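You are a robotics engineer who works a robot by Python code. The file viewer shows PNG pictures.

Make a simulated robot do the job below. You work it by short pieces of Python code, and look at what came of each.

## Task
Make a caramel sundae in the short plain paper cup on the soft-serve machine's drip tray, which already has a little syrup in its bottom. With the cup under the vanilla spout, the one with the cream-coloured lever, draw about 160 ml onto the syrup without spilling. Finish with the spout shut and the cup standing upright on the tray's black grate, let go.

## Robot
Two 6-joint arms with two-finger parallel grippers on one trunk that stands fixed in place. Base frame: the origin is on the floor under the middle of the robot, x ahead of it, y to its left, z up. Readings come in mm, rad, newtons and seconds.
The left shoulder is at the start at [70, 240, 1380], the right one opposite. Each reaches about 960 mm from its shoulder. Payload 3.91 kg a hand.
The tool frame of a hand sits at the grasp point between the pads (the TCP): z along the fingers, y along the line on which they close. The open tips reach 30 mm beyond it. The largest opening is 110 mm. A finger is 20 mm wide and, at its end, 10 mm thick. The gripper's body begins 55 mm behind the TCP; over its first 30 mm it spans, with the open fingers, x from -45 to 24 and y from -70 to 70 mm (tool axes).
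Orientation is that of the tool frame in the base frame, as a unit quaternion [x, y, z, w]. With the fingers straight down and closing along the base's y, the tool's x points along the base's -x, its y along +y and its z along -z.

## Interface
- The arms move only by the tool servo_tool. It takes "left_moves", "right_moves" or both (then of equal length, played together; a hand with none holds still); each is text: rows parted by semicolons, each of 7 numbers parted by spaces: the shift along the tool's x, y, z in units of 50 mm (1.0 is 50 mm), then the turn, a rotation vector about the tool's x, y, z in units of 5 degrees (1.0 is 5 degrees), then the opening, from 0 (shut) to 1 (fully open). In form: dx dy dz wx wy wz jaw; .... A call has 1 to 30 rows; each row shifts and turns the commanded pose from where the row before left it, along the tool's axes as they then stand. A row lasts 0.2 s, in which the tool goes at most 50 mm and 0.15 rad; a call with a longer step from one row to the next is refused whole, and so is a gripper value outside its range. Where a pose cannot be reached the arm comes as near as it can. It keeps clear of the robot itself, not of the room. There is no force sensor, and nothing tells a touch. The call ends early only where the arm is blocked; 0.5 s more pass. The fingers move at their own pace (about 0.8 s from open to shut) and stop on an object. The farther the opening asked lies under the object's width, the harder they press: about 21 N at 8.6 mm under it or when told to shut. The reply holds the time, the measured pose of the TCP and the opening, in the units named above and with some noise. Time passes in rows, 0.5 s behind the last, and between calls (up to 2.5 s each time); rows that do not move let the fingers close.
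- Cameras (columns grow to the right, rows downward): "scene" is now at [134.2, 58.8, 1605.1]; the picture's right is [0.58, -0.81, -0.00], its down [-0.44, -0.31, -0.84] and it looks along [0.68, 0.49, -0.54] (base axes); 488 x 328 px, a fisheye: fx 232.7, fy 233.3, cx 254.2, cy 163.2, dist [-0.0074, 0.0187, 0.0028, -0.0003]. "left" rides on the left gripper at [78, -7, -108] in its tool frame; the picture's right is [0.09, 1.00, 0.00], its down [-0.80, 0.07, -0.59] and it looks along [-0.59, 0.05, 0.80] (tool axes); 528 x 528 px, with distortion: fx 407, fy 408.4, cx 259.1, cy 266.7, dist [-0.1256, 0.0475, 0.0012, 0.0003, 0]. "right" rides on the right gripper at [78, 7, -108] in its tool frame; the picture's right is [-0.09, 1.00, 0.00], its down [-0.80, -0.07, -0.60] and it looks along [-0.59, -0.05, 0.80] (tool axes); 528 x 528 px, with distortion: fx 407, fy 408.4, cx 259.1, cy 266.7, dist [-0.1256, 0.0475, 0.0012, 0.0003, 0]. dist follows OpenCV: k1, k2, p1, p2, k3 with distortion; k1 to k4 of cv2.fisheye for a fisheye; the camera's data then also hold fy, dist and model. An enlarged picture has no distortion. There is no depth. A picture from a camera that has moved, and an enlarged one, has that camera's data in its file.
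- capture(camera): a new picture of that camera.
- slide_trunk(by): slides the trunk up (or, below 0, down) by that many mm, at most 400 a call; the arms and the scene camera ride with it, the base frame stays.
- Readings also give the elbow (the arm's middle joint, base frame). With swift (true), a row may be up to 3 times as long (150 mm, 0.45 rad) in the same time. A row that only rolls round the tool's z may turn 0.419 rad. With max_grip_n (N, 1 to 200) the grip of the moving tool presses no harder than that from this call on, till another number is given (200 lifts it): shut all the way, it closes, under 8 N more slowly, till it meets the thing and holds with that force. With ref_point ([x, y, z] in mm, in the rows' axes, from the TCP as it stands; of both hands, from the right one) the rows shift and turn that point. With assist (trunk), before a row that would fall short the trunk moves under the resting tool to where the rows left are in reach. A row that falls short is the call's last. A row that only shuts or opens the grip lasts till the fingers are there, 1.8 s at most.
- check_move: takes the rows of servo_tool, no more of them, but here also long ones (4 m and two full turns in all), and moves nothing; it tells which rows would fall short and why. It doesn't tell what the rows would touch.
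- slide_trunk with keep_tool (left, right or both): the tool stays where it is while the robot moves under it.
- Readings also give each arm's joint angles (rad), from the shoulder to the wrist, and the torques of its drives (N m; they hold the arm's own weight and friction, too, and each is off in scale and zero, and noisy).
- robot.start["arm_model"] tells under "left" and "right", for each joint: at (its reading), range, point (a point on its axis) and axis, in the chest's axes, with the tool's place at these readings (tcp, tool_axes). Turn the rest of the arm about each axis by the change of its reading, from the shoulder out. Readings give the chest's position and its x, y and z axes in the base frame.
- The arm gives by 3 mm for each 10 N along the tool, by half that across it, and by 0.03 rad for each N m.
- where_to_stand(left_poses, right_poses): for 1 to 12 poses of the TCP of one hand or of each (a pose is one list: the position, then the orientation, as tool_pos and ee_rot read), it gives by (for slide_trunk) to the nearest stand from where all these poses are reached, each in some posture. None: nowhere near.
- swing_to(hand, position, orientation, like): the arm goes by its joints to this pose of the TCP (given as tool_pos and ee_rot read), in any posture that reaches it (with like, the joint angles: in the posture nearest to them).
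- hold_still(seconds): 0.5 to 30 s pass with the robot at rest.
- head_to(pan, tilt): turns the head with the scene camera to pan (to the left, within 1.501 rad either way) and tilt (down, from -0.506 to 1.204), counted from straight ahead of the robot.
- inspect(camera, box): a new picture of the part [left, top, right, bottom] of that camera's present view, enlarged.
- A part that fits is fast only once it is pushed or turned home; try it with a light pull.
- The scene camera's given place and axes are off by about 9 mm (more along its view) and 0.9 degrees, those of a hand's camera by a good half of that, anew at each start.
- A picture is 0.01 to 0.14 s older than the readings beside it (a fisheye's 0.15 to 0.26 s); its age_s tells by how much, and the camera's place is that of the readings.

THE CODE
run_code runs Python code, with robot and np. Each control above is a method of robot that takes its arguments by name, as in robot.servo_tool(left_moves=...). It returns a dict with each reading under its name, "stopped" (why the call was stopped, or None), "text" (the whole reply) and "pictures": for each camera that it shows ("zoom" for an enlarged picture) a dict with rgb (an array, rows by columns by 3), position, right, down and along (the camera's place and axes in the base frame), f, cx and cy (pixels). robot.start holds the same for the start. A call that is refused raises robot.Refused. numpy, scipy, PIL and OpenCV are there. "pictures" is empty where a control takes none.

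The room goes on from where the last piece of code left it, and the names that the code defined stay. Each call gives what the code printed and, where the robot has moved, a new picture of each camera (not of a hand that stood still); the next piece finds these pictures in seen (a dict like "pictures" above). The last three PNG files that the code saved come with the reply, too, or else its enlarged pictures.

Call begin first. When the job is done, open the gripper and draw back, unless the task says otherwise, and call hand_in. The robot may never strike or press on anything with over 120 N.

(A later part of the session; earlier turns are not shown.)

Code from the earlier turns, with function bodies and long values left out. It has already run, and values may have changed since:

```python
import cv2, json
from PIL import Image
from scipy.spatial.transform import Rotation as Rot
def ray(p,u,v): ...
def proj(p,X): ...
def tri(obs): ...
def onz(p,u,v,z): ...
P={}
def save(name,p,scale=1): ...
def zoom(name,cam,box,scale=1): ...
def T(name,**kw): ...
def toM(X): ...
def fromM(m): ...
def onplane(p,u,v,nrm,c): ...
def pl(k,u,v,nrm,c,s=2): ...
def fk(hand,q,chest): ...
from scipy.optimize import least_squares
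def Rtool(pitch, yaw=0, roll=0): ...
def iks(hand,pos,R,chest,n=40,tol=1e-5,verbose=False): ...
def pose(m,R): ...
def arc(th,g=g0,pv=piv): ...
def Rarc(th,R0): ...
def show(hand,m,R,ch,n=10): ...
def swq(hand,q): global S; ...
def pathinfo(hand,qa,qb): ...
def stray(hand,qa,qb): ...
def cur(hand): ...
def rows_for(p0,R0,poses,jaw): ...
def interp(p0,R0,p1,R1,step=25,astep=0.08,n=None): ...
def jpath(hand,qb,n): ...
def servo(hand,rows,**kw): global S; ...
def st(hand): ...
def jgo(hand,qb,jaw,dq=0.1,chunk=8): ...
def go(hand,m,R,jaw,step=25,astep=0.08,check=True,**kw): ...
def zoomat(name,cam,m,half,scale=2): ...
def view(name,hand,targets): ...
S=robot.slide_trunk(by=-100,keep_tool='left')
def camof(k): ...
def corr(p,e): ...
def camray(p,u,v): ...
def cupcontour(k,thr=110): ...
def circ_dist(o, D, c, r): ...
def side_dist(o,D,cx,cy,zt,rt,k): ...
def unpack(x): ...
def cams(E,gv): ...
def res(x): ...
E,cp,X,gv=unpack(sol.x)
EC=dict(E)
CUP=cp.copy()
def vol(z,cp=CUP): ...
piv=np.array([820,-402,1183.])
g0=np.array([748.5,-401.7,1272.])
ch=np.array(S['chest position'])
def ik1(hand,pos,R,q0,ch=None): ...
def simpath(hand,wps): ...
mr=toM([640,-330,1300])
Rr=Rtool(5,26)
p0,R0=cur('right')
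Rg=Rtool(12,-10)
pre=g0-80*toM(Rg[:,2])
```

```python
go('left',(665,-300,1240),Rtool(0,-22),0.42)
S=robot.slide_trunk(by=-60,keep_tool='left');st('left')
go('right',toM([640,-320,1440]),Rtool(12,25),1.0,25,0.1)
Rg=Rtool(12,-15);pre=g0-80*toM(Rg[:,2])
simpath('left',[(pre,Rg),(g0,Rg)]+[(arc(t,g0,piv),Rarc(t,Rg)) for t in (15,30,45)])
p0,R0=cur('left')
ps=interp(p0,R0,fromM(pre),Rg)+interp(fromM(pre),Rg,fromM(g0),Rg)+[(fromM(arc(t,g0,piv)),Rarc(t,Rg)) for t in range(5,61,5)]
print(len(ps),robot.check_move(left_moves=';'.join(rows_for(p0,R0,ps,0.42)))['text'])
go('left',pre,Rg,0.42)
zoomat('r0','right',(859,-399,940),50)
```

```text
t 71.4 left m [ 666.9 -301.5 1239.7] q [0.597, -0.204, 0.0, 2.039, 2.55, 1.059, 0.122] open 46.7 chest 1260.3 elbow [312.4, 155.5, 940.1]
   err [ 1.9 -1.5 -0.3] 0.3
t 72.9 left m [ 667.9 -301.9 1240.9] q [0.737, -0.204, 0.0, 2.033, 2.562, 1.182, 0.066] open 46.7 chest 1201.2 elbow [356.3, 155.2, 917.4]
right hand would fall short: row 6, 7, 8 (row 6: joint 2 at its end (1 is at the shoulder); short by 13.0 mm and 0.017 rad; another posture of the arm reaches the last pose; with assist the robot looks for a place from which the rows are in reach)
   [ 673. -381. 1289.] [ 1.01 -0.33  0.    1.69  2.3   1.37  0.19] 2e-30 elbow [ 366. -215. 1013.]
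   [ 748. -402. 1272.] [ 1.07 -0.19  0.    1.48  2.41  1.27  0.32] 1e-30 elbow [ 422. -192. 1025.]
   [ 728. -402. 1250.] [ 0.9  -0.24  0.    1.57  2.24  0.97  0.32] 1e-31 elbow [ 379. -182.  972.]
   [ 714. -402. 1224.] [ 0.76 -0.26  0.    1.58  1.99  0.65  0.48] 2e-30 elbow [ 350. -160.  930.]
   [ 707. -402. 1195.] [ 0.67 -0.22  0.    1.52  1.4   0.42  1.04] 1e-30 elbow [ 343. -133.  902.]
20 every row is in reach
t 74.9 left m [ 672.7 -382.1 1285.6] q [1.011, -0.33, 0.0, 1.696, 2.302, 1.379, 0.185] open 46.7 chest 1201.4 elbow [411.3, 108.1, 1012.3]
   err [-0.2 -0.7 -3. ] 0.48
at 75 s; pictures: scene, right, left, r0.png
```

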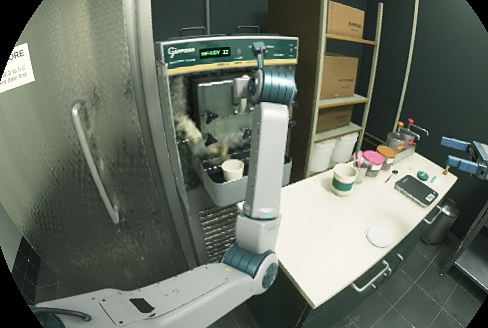

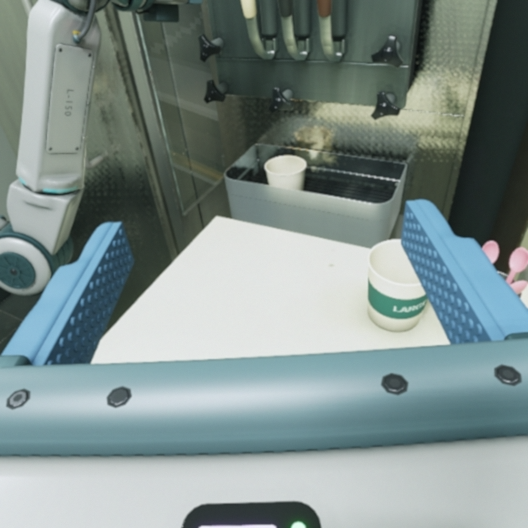

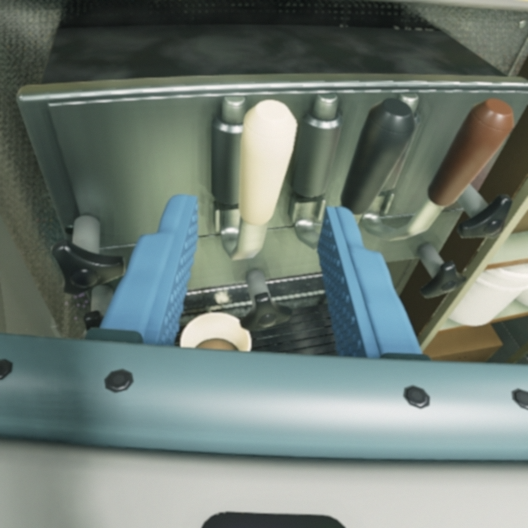

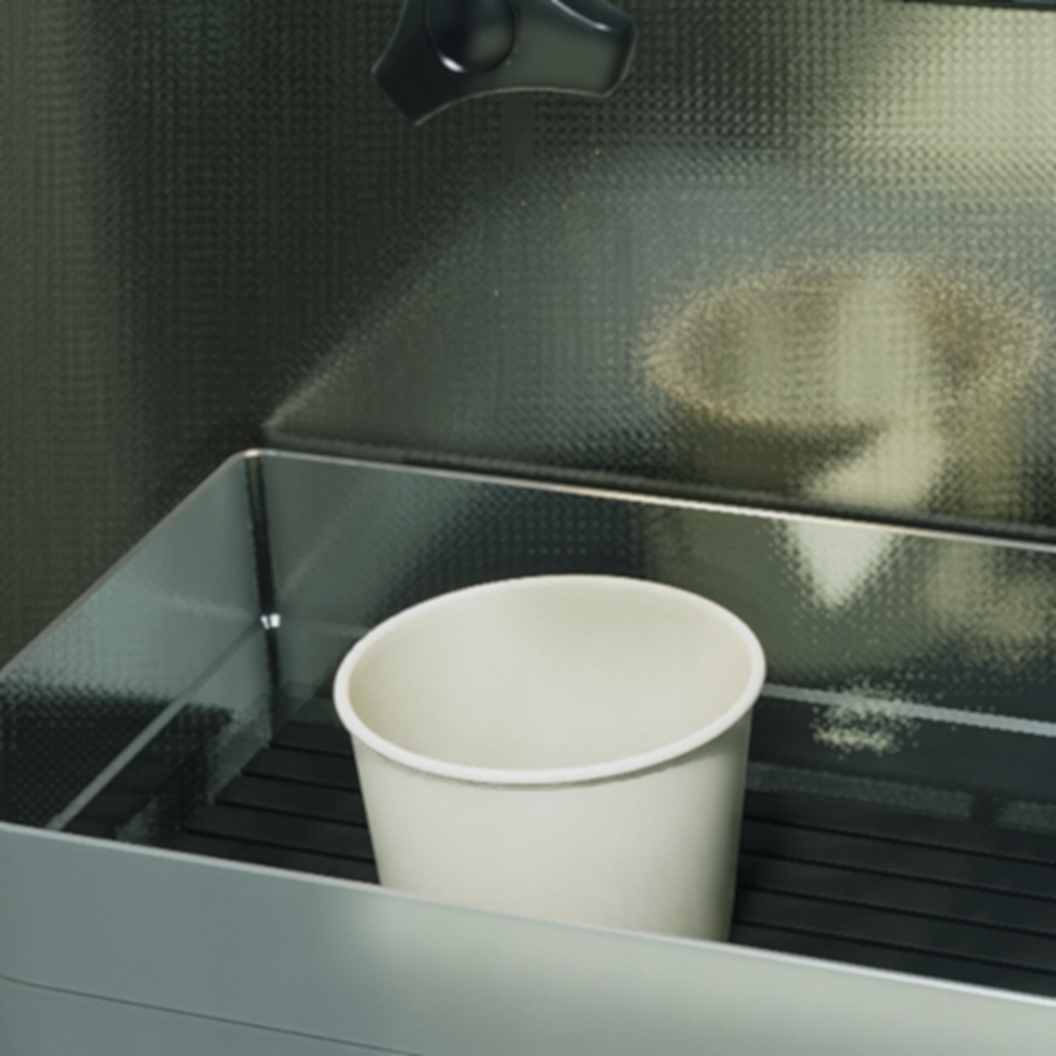

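```python
go('right',toM([640,-390,1500]),Rtool(10,25),1.0,25,0.1)
def C(p,cam): return corr(p,EC[cam])[0]
def mark(name,p,cam,ms,scale=2):
    q=C(p,cam);im=cv2.resize(p['rgb'],None,fx=scale,fy=scale,interpolation=cv2.INTER_CUBIC)
    for m in ms:
        u,v=proj(q,fromM(m))[0];cv2.circle(im,(int(round((u+.5)*scale-.5)),int(round((v+.5)*scale-.5))),3,(255,0,0),-1)
    Image.fromarray(im).save(name+'.png')
p0,R0=cur('left')
tips=[toM(p0+R0@np.array([a,b*23.3,30])) for a in (-10,10) for b in (-1,1)]
mark('chk',robot.capture(camera='left')['pictures']['left'],'left',[(744.7,-401.9,1301.3),(753,-401.5,1234.3),g0,(744.7,-461.9,1301.3),piv]+tips)
zoomat('r0','right',(859,-399,940),44)
```

```text
right hand would fall short: row 11 (row 11: joint 2 at its end (1 is at the shoulder); short by 20.0 mm and 0.0 rad; another posture of the arm reaches the last pose; with assist the robot looks for a place from which the rows are in reach)
at 75 s; pictures: scene, chk.png, r0.png
```

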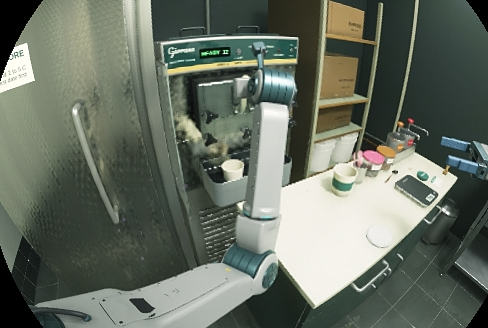

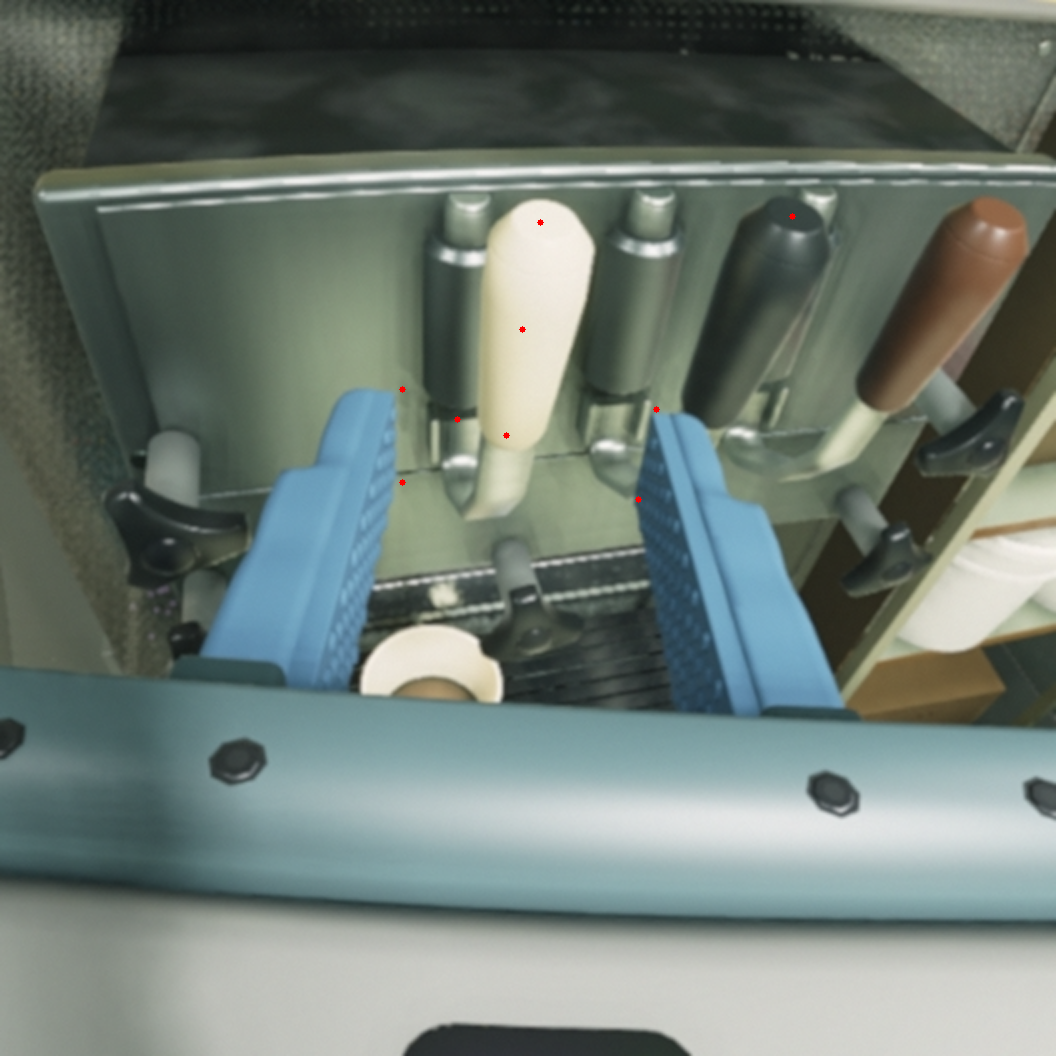

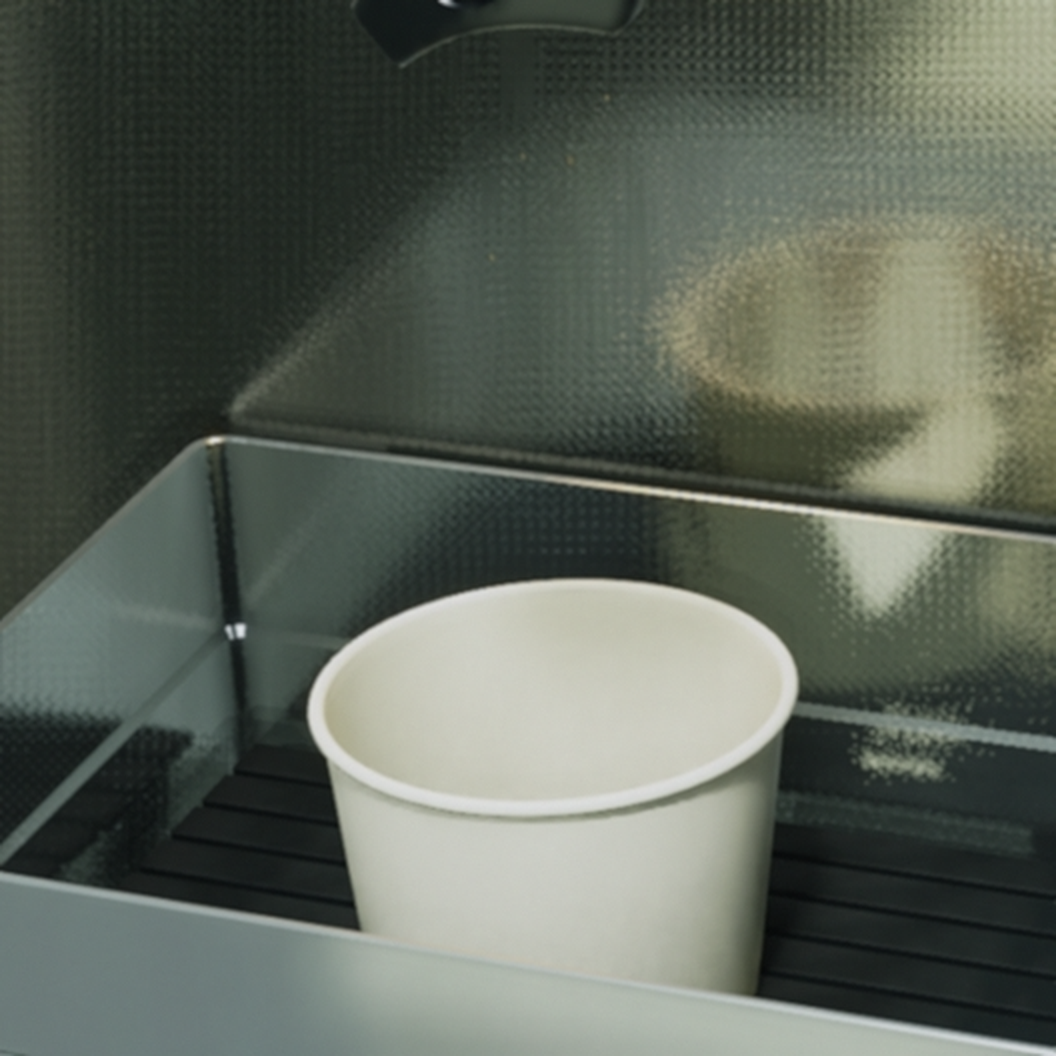

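```python
go('right',toM([630,-430,1500]),Rtool(8,26),1.0,25,0.1)
go('left',g0,Rg,0.42,step=12)
zoomat('r0','right',(859,-399,940),44)
zoomat('r0l','right',(760,-399,1240),70)
```

```text
t 77.8 right m [ 141.7 -750.  1500.2] q [-0.433, 2.515, 0.0, 0.993, 0.871, 1.571, -1.524] open 109.9 chest 1201.4 elbow [226.1, -479.2, 1492.5]
   err [ 0.3 -0.4  0.2] 0.18
t 79.8 left m [ 747.3 -401.6 1272.3] q [1.072, -0.188, 0.0, 1.485, 2.41, 1.278, 0.311] open 46.7 chest 1201.4 elbow [432.5, 164.7, 1026.0]
   err [-1.2  0.1  0.3] 0.35
at 80 s; pictures: scene, right, left, r0.png, r0l.png
```

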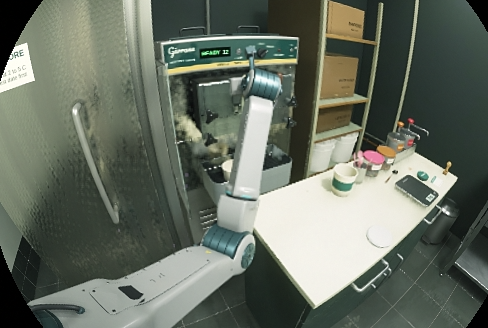

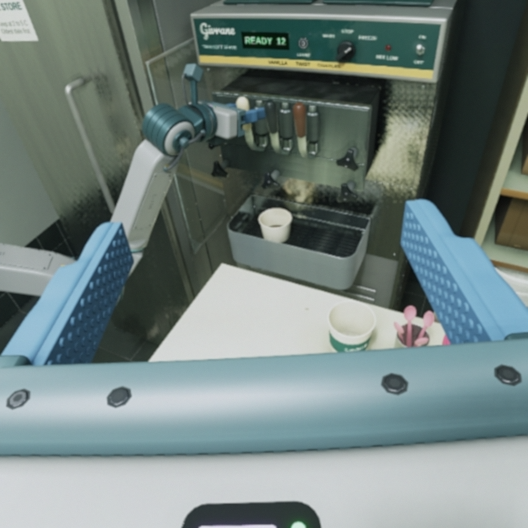

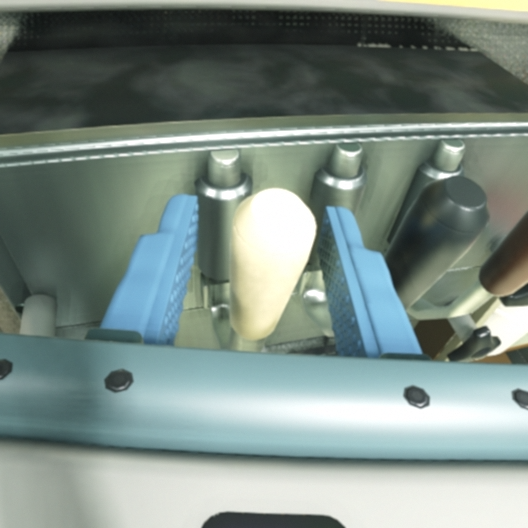

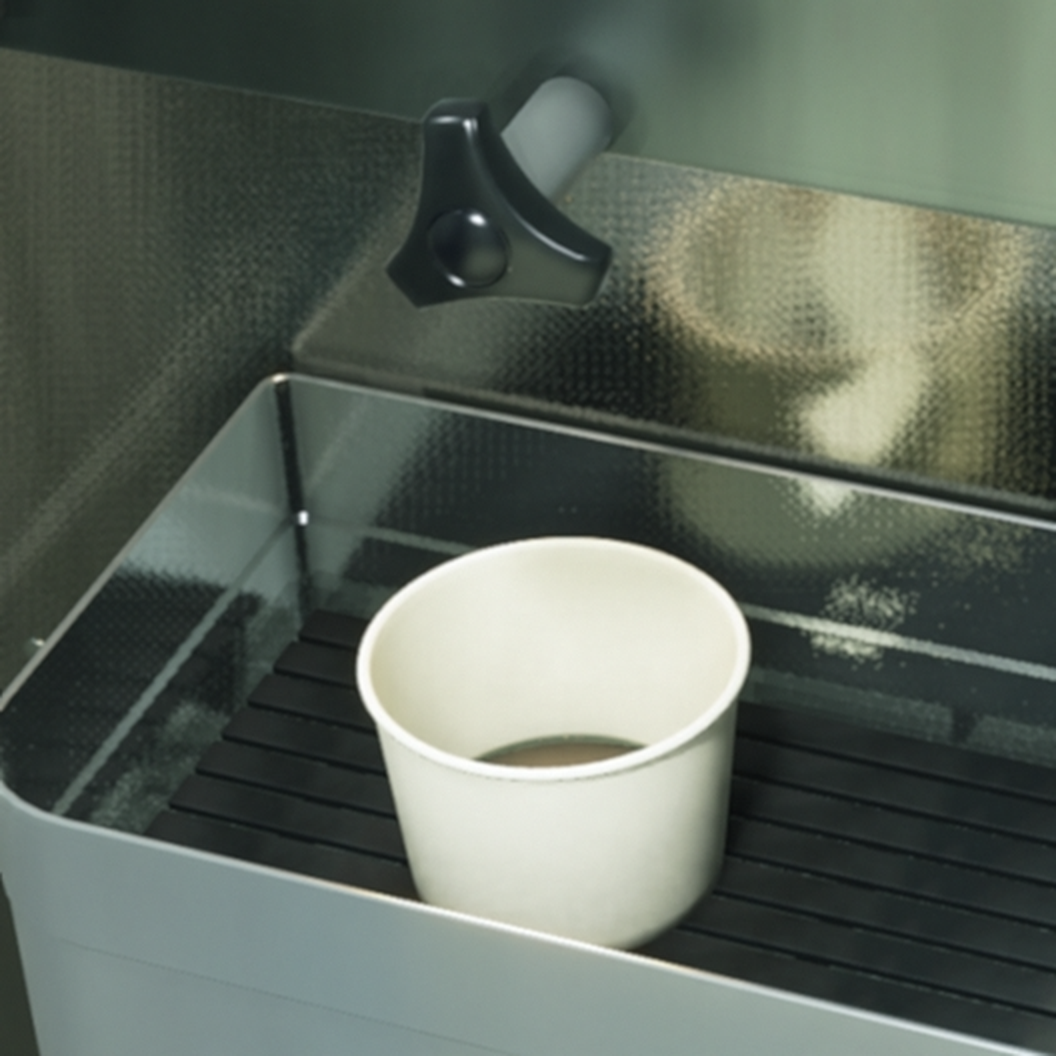

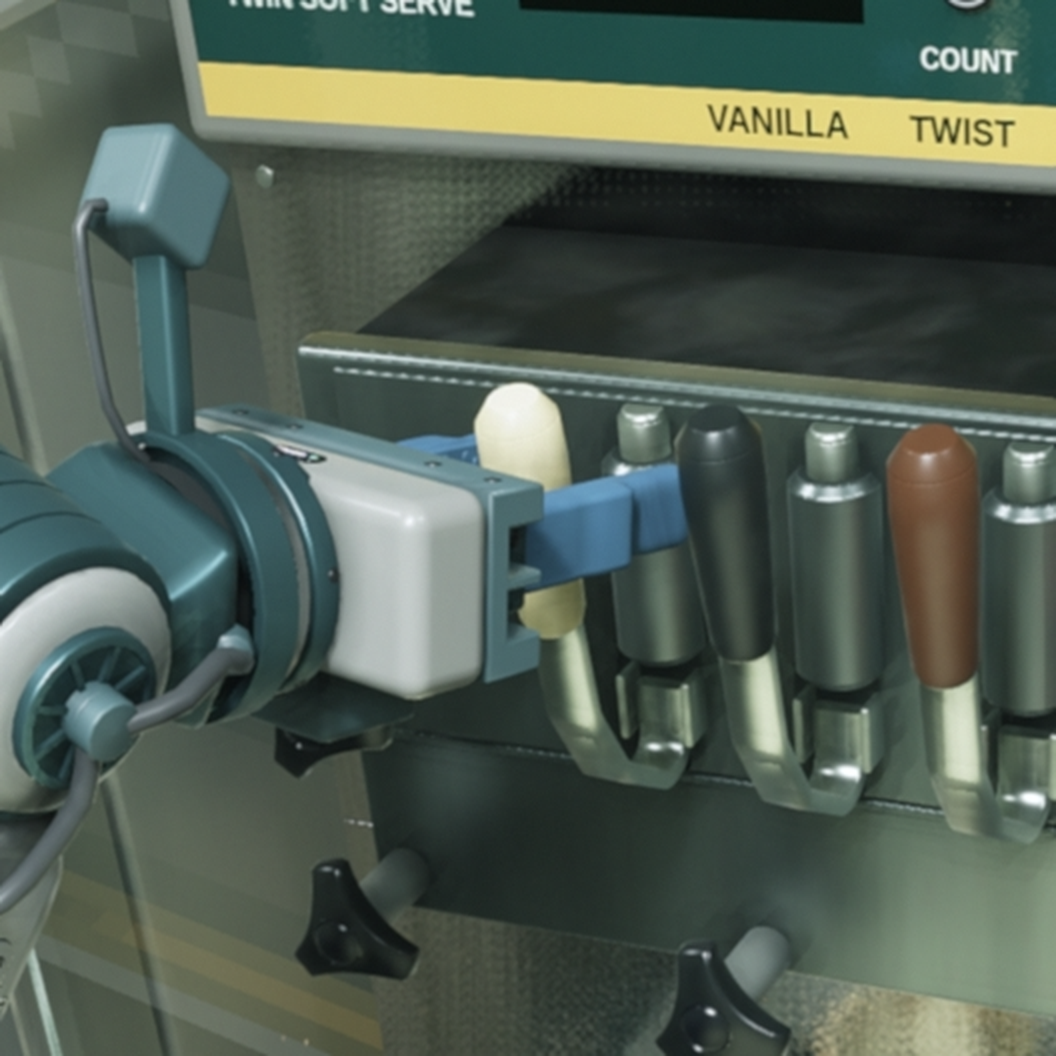

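```python
servo('left',['0 0 0 0 0 0 0']);st('left')
servo('left',['0 0 0 0 0 0 0']);st('left')
GP,GR=cur('left');gm=toM(GP);TH=0.
def lpose(t): return fromM(arc(t,gm,piv)),Rarc(t,GR)
def thmeas():
    m=toM(S['left_tool_pos'])-piv;d=gm-piv
    return round(float(np.degrees(np.arctan2(m[2],m[0])-np.arctan2(d[2],d[0]))),1),round(float(np.hypot(m[0],m[2])-np.hypot(d[0],d[2])),1)
def lever(ths):
    global TH
    rows=rows_for(*lpose(TH),[lpose(t) for t in ths],0.0);servo('left',rows);TH=ths[-1]
    print('  t',S['time'],'cmd',TH,'meas',thmeas(),'open',S['left_opening'],'tq',S['left_joint torques'])
pr=robot.capture(camera='right')['pictures']['right'];c=proj(pr,fromM((859,-399,940)))[0]
BOX=[int(round(c[0]-44)),int(round(c[1]-44)),int(round(c[0]+44)),int(round(c[1]+44))]
def shot():
    r=robot.inspect(camera='right',box=BOX);p=r['pictures']['zoom'];p['t']=r.get('time');return p
def streamval(p):
    g=p['rgb'][160:255,240:310].astype(float).mean(2);return float((g>g.min()+0).mean()*0+ (g>130).sum())
ref=shot();P['rref']=ref;print('ref',streamval(ref),ref['t'])
log=[ref]
try:
  if 15<S['left_opening']<30:
    for t in [4,8,11,14,17,20]:
        lever([(TH+t)/2,t]);p=shot();log.append(p);sv=streamval(p);print('   stream',sv,p['t'])
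        if sv>streamval(ref)+120 or S['stopped'] or abs(thmeas()[0]-t)>4: break
    lv=robot.capture(camera='left')['pictures']['left'];P['lv1']=lv
finally:
    if TH>0: lever(list(np.linspace(TH,0,int(np.ceil(TH/6))+1)[1:]))
log.append(shot())
def sheet(name,ps,n=4,crop=(130,130,430,500)):
    ims=[p['rgb'][crop[1]:crop[3],crop[0]:crop[2]] for p in ps]
    while len(ims)%n: ims.append(np.zeros_like(ims[0]))
    Image.fromarray(np.vstack([np.hstack(ims[i:i+n]) for i in range(0,len(ims),n)])).save(name+'.png')
sheet('log',log);save('lv1',lv,1.5)
```

```text
t 81.0 left m [ 747.6 -404.  1271.8] q [1.072, -0.188, 0.0, 1.484, 2.41, 1.279, 0.311] open 23.1 chest 1200.6 elbow [432.5, 164.7, 1026.0]
t 81.3 left m [ 747.6 -404.  1271.8] q [1.072, -0.188, 0.0, 1.484, 2.41, 1.279, 0.311] open 23.1 chest 1200.7 elbow [432.5, 164.7, 1026.0]
ref 81.0 None
  t 82.2 cmd 4 meas (3.3, 0.9) open 23.1 tq [30.16, -2.53, 0.55, 5.2, -0.77, -0.36, -0.3]
   stream 229.0 None
  t 83.2 cmd 0.0 meas (-0.9, -0.4) open 23.1 tq [31.42, -2.03, -0.05, 5.01, -0.78, -0.07, -0.11]
at 83 s; pictures: scene, left, log.png, lv1.png
```

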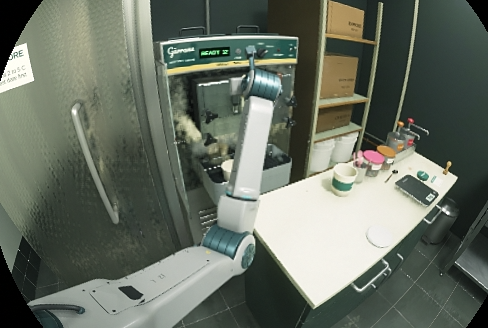

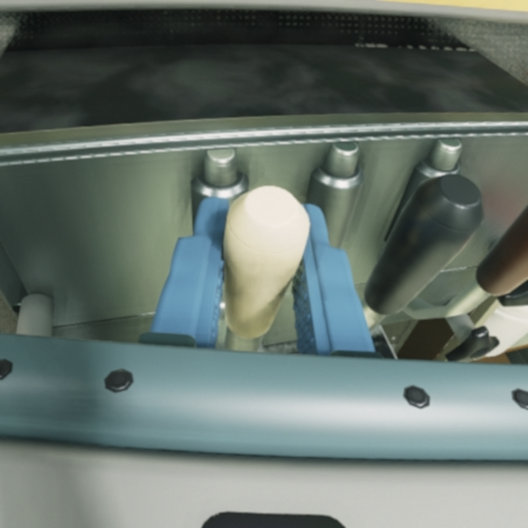

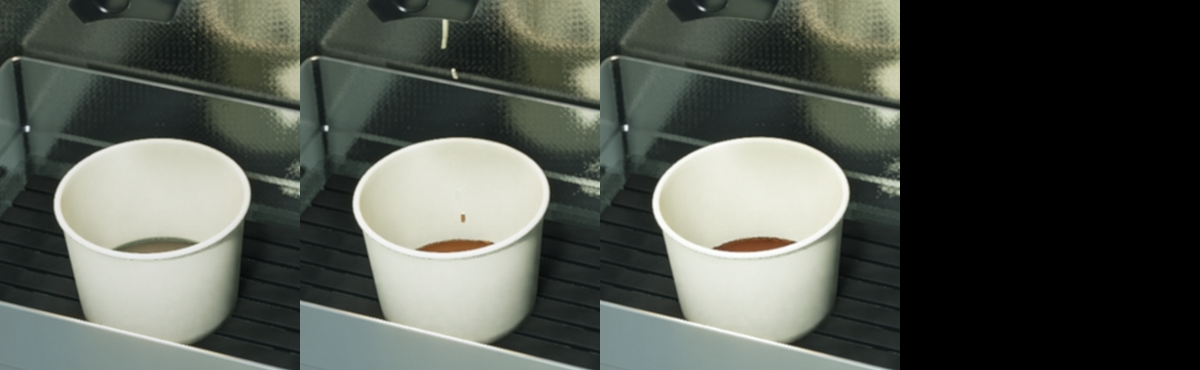

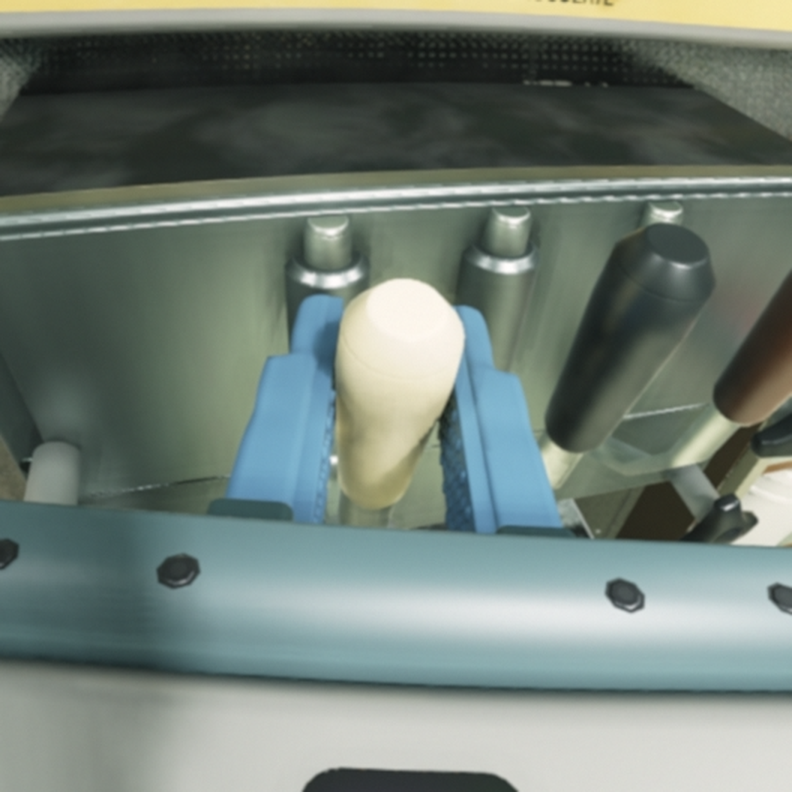

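```python
def rimfit(p,cam='right'):
    # register the picture on the cup's rim (two small turns + range), from its outer edge against the dark tray
    q=C(p,cam);g=cv2.GaussianBlur(p['rgb'].astype(np.float32).mean(2),(0,0),0.7)
    m=cv2.morphologyEx((g>165).astype(np.uint8),cv2.MORPH_OPEN,np.ones((11,11),np.uint8))
    cs,_=cv2.findContours(m,cv2.RETR_EXTERNAL,cv2.CHAIN_APPROX_NONE);c=max(cs,key=cv2.contourArea)[:,0]
    return c
ro=[(357,670),(750,650),(575,536),(545,781),(440,571),(700,573),(690,748),(420,750)]
def regist(p,ro,s=2,cam='right'):
    D=np.array([camray(p,(u+.5)/s-.5,(v+.5)/s-.5) for u,v in ro])
    def f(x):
        q,_=corr(p,EC[cam]+np.array([0,0,x[2],x[0],x[1],0]));B=np.stack([q['right'],q['down'],q['along']],1)
        return np.r_[circ_dist(q['position'],D@B.T,CUP[:3],CUP[3])-CUP[4],x[2]/20]
    s_=least_squares(f,np.zeros(3),x_scale=[.001,.001,1]);print('reg',s_.x,s_.fun.round(2));x=s_.x
    return EC[cam]+np.array([0,0,x[2],x[0],x[1],0])
rin=lambda z: CUP[5]-0.6-CUP[6]*(CUP[2]-z)
def wallz(q,u,v):
    o,d=ray(q,u,v);zs=np.arange(935,865,-0.05);H=o+d*((zs-o[2])/d[2])[:,None];f=np.hypot(H[:,0]-CUP[0],H[:,1]-CUP[1])-rin(zs)
    i=np.where((f[:-1]<0)&(f[1:]>=0))[0];return zs[i[0]] if len(i) else np.nan
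def volz(z): return vol(z)
ER=regist(P['r0'],ro)
q=corr(P['r0'],ER)[0]
print('syrup z',[wallz(q,(u-.5)/2,(v-.5)/2) for u,v in [(565,734),(500,748),(630,740)]])
from scipy.optimize import brentq
def gauge(name,p,e,vols=(0,40,80,120,160,200),box=(170,255,390,405),s=5):
    q=corr(p,e)[0];im=cv2.resize(p['rgb'][box[1]:box[3],box[0]:box[2]],None,fx=s,fy=s,interpolation=cv2.INTER_CUBIC)
    a0=np.arctan2(*(CUP[:2]-q['position'][:2])[::-1])
    def put(pts,col):
        for u,v in proj(q,pts): cv2.circle(im,(int(round((u-box[0]+.5)*s-.5)),int(round((v-box[1]+.5)*s-.5))),2,col,-1)
    a=np.linspace(0,2*np.pi,25);put(np.stack([CUP[0]+CUP[3]*np.cos(a),CUP[1]+CUP[3]*np.sin(a),a*0+CUP[2]],1),(0,160,0))
    for v in vols:
        z=brentq(lambda z: vol(z)-v,870,935);a=a0+np.radians([-35,-20,20,35]);pts=np.stack([CUP[0]+rin(z)*np.cos(a),CUP[1]+rin(z)*np.sin(a),a*0+z],1);put(pts,(0,0,255))
        u,w=proj(q,pts[1])[0];cv2.putText(im,str(v),(int((u-box[0])*s+8),int((w-box[1])*s)),0,0.5,(0,0,255),1)
    Image.fromarray(im).save(name+'.png')
lever([5,9,9,9,9,9,9]);a=shot();lever([4,0]);b=shot();S=robot.hold_still(seconds=1.5);c=shot()
sheet('log',[a,b,c],3);gauge('g',c,ER)
```

```text
reg [ 0.017 -0.005  2.757] [ 0.6  -0.42  0.77 -0.12 -0.37 -0.48  1.26 -1.01  0.14]
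syrup z [np.float64(878.7000000000512), np.float64(878.5500000000513), np.float64(878.2500000000516)]
  t 85.2 cmd 9 meas (7.8, 2.5) open 23.1 tq [28.48, -2.91, -0.1, 5.09, -0.75, 0.0, -0.02]
  t 86.4 cmd 0 meas (0.0, 0.6) open 23.1 tq [33.18, -1.75, -0.25, 5.47, -0.9, -0.44, -0.07]
at 88 s; pictures: scene, log.png, g.png
```

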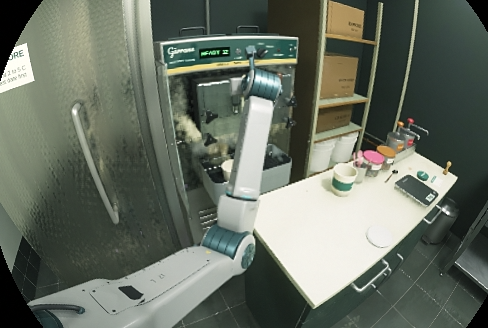

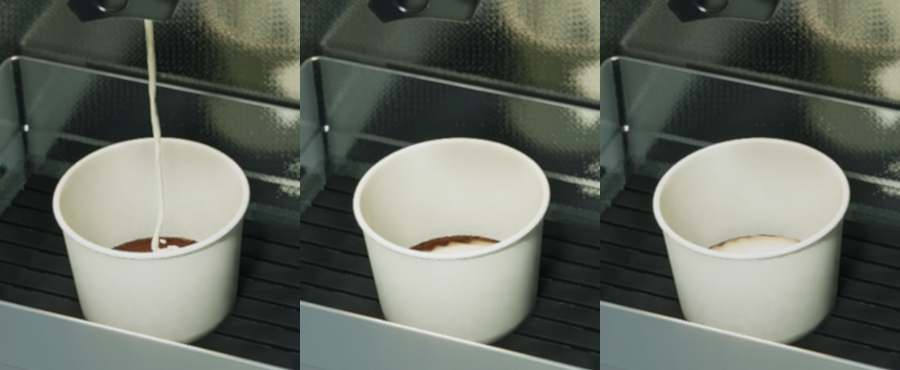

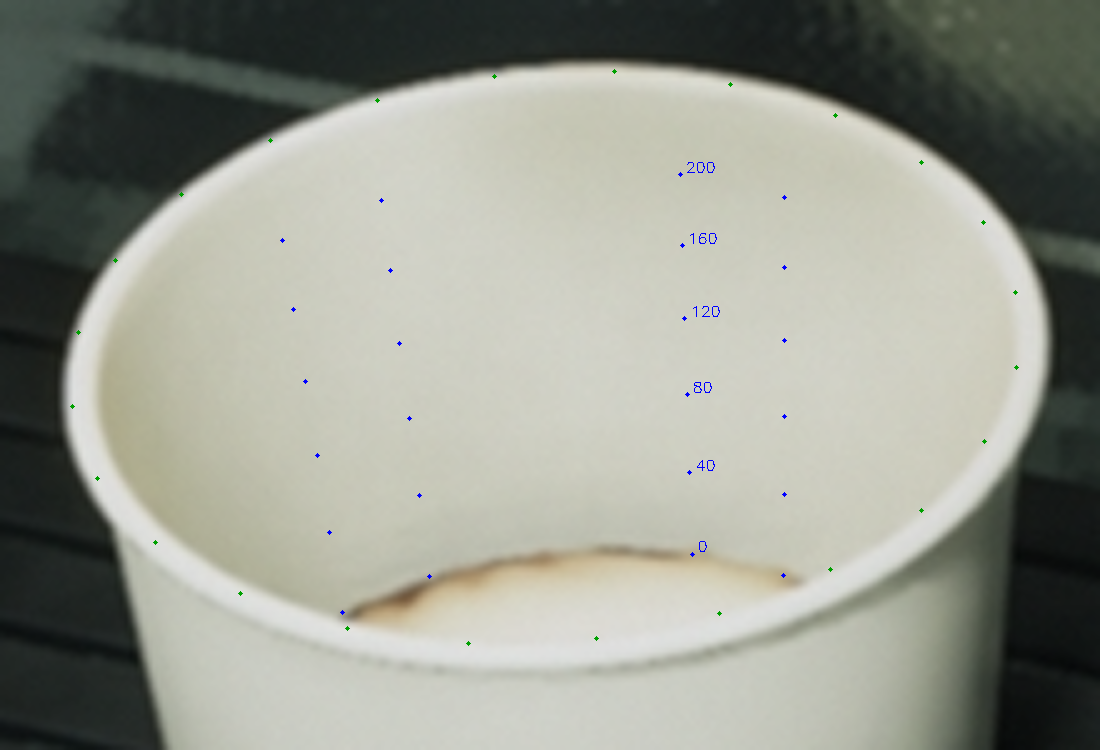

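```python
def edgepts(p,e,cam='right',angs=range(-110,111,10)):
    # outer rim edge along the far half, where it stands against the dark tray
    q=corr(p,e)[0];a0=np.arctan2(*(CUP[:2]-q['position'][:2])[::-1]);g=p['rgb'].astype(np.float32).mean(2);out=[]
    from scipy.ndimage import map_coordinates,gaussian_filter1d
    for a in np.radians(list(angs))+a0:
        rr=np.linspace(CUP[3]-3,CUP[3]+9,121);uv=proj(q,np.stack([CUP[0]+rr*np.cos(a),CUP[1]+rr*np.sin(a),rr*0+CUP[2]],1))
        f=map_coordinates(g,[uv[:,1],uv[:,0]],order=1);d=gaussian_filter1d(f,3,order=1);i=d.argmin()
        if f[:i+1].max()-f[i:].min()>90: out.append(uv[i])
    return out
g2p=lambda u,v:((u+.5)/5-.5+170,(v+.5)/5-.5+255)
pts=edgepts(c,ER,angs=range(-100,101,10))+[g2p(*x) for x in [(530,674),(700,657),(350,655)]]
ER=regist(c,pts,s=1)
lever([6,12]+[12]*12);a=shot();lever([6,0]);b=shot();S=robot.hold_still(seconds=2);c=shot()
sheet('log',[a,b,c],3);gauge('g',c,ER)
```

```text
reg [ 0.018 -0.006  7.461] [-0.06  0.04 -0.11 -0.1  -0.02  0.03  0.01  0.06  0.04  0.14  0.17  0.09  0.11  0.13  0.06  0.02  0.03 -0.02 -0.05 -0.07 -0.09  0.17  0.61 -0.
  0.37]
  t 91.0 cmd 12 meas (11.2, 2.1) open 23.1 tq [27.48, -3.68, 0.1, 4.97, -0.61, 0.16, -0.01]
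  t 92.2 cmd 0 meas (-0.3, 0.8) open 23.1 tq [31.76, -2.92, -0.23, 5.69, -0.88, -0.43, -0.26]
at 94 s; pictures: scene, log.png, g.png
```

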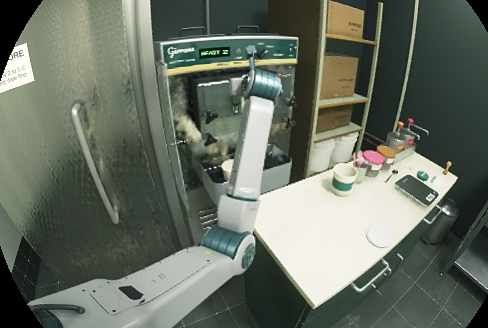

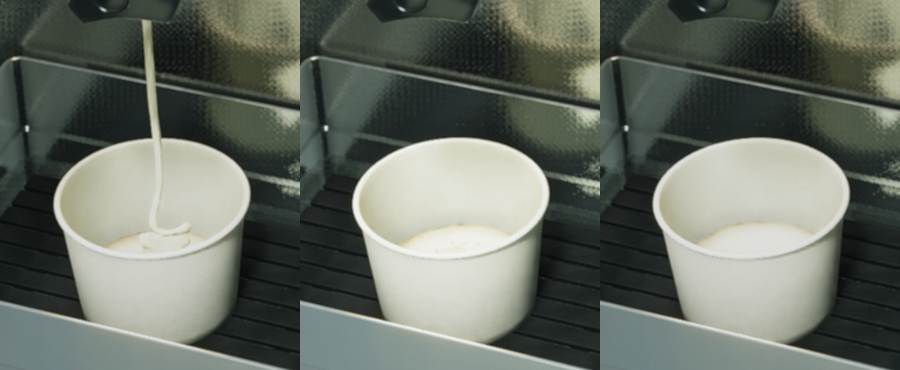

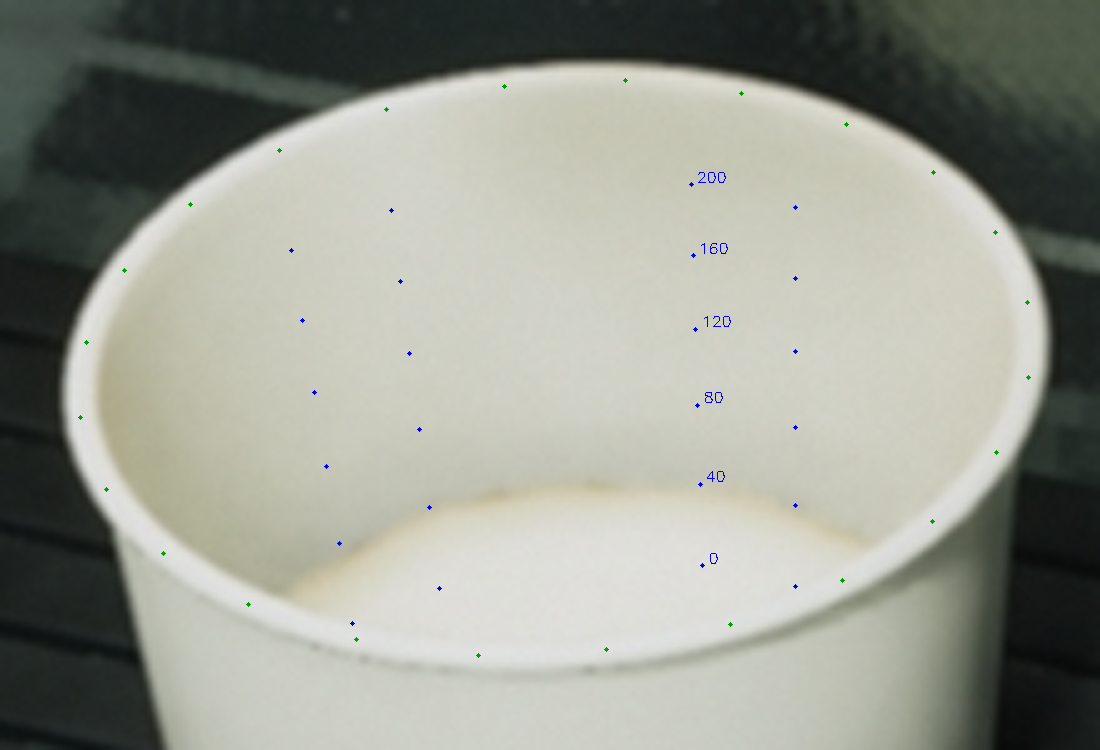

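```python
P['rc2']=c
lever([6,12]+[12]*28);a=shot();lever([6,0]);b=shot();S=robot.hold_still(seconds=3);c=shot();P['rc3']=c
sheet('log',[a,b,c],3);gauge('g',c,ER,vols=(40,60,80,100,120,140,160))
```

```text
t 100.5 cmd 12 meas (10.7, 1.9) open 23.1 tq [28.51, -2.81, -0.32, 5.52, -0.95, 0.0, -0.12]
  t 101.6 cmd 0 meas (-0.6, 0.0) open 23.1 tq [33.25, -1.98, 0.27, 5.05, -0.83, -0.58, -0.28]
at 105 s; pictures: scene, log.png, g.png
```

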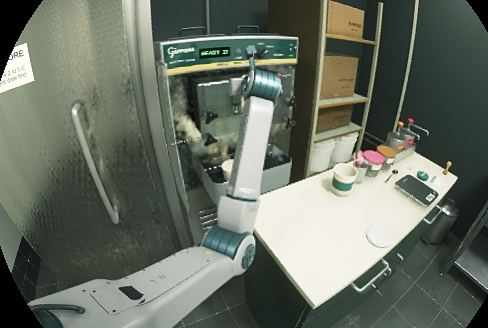

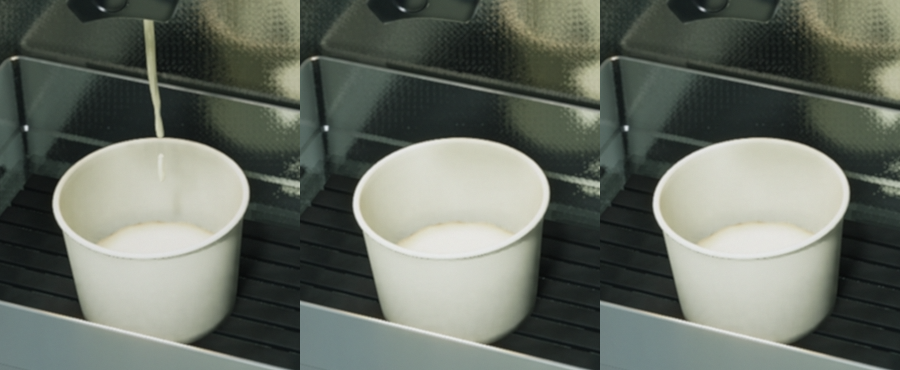

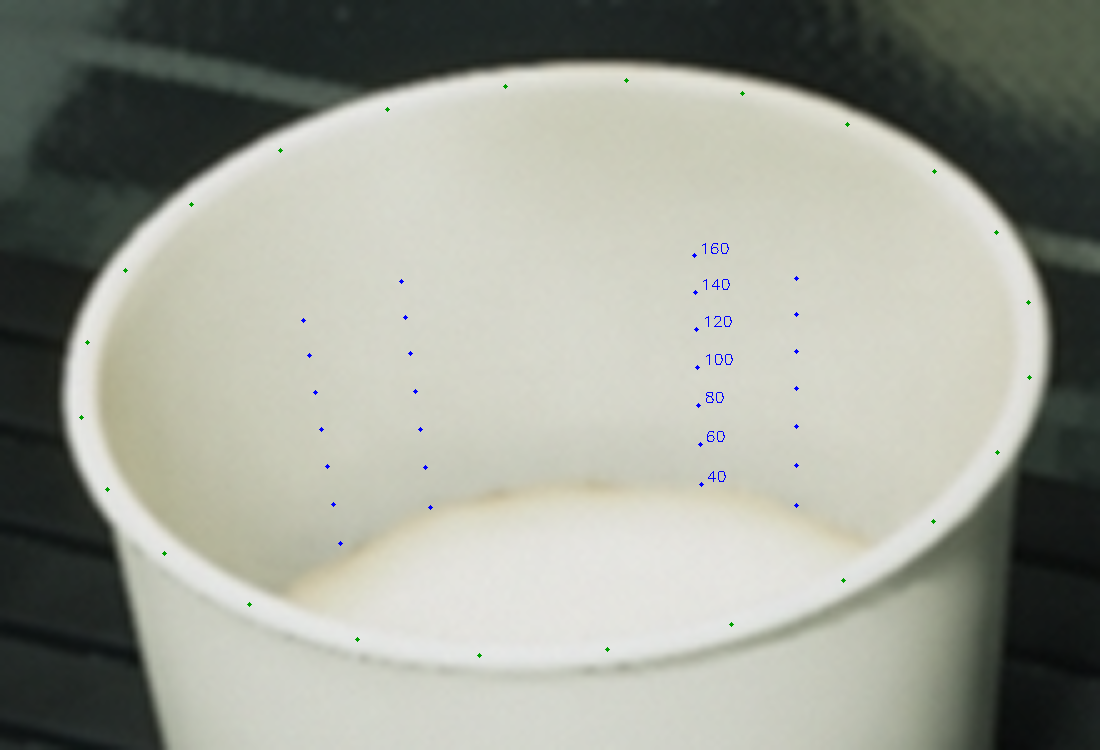

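```python
P['ra3']=a;P['rb3']=b
Image.fromarray(np.hstack([cv2.resize(x['rgb'][100:480,150:410],None,fx=2.5,fy=2.5,interpolation=cv2.INTER_CUBIC) for x in (a,b)])).save('ab.png')
zoomat('rt','right',(859,-440,960),100)
zoomat('rd','right',(850,-440,1330),110)
print(S['text'])
```

```text
time: 104.7
left_tool_pos: [814.5, 244.2, 1272.6]
left_ee_rot: [0.749, 0.201, 0.61, -0.165]
left_opening: 23.1
left_joint angles: [1.068, -0.19, 0.0, 1.489, 2.407, 1.274, 0.311]
left_joint torques: [33.47, -2.66, 0.15, 5.63, -0.92, -0.73, -0.3]
left_elbow: [431.4, 161.7, 1024.2]
right_tool_pos: [631.6, -431.1, 1499.7]
right_ee_rot: [0.614, 0.437, 0.536, -0.381]
right_opening: 109.9
right_joint angles: [-0.431, 2.515, 0.0, 0.995, 0.871, 1.569, -1.524]
right_joint torques: [18.24, 14.01, -0.79, -10.24, 1.18, 0.07, -0.21]
right_elbow: [225.7, -480.0, 1492.8]
trunk travel left (down, up): [-695.0, 245.0]
chest position: [4.5, -2.6, 1200.0]
chest axes: [[1.0, 0.0, -0.0043], [0.0, 1.0, 0.0022], [0.0043, -0.0022, 1.0]]
head pan, tilt: [0.298, 0.55]
at 105 s; pictures: ab.png, rt.png, rd.png
```

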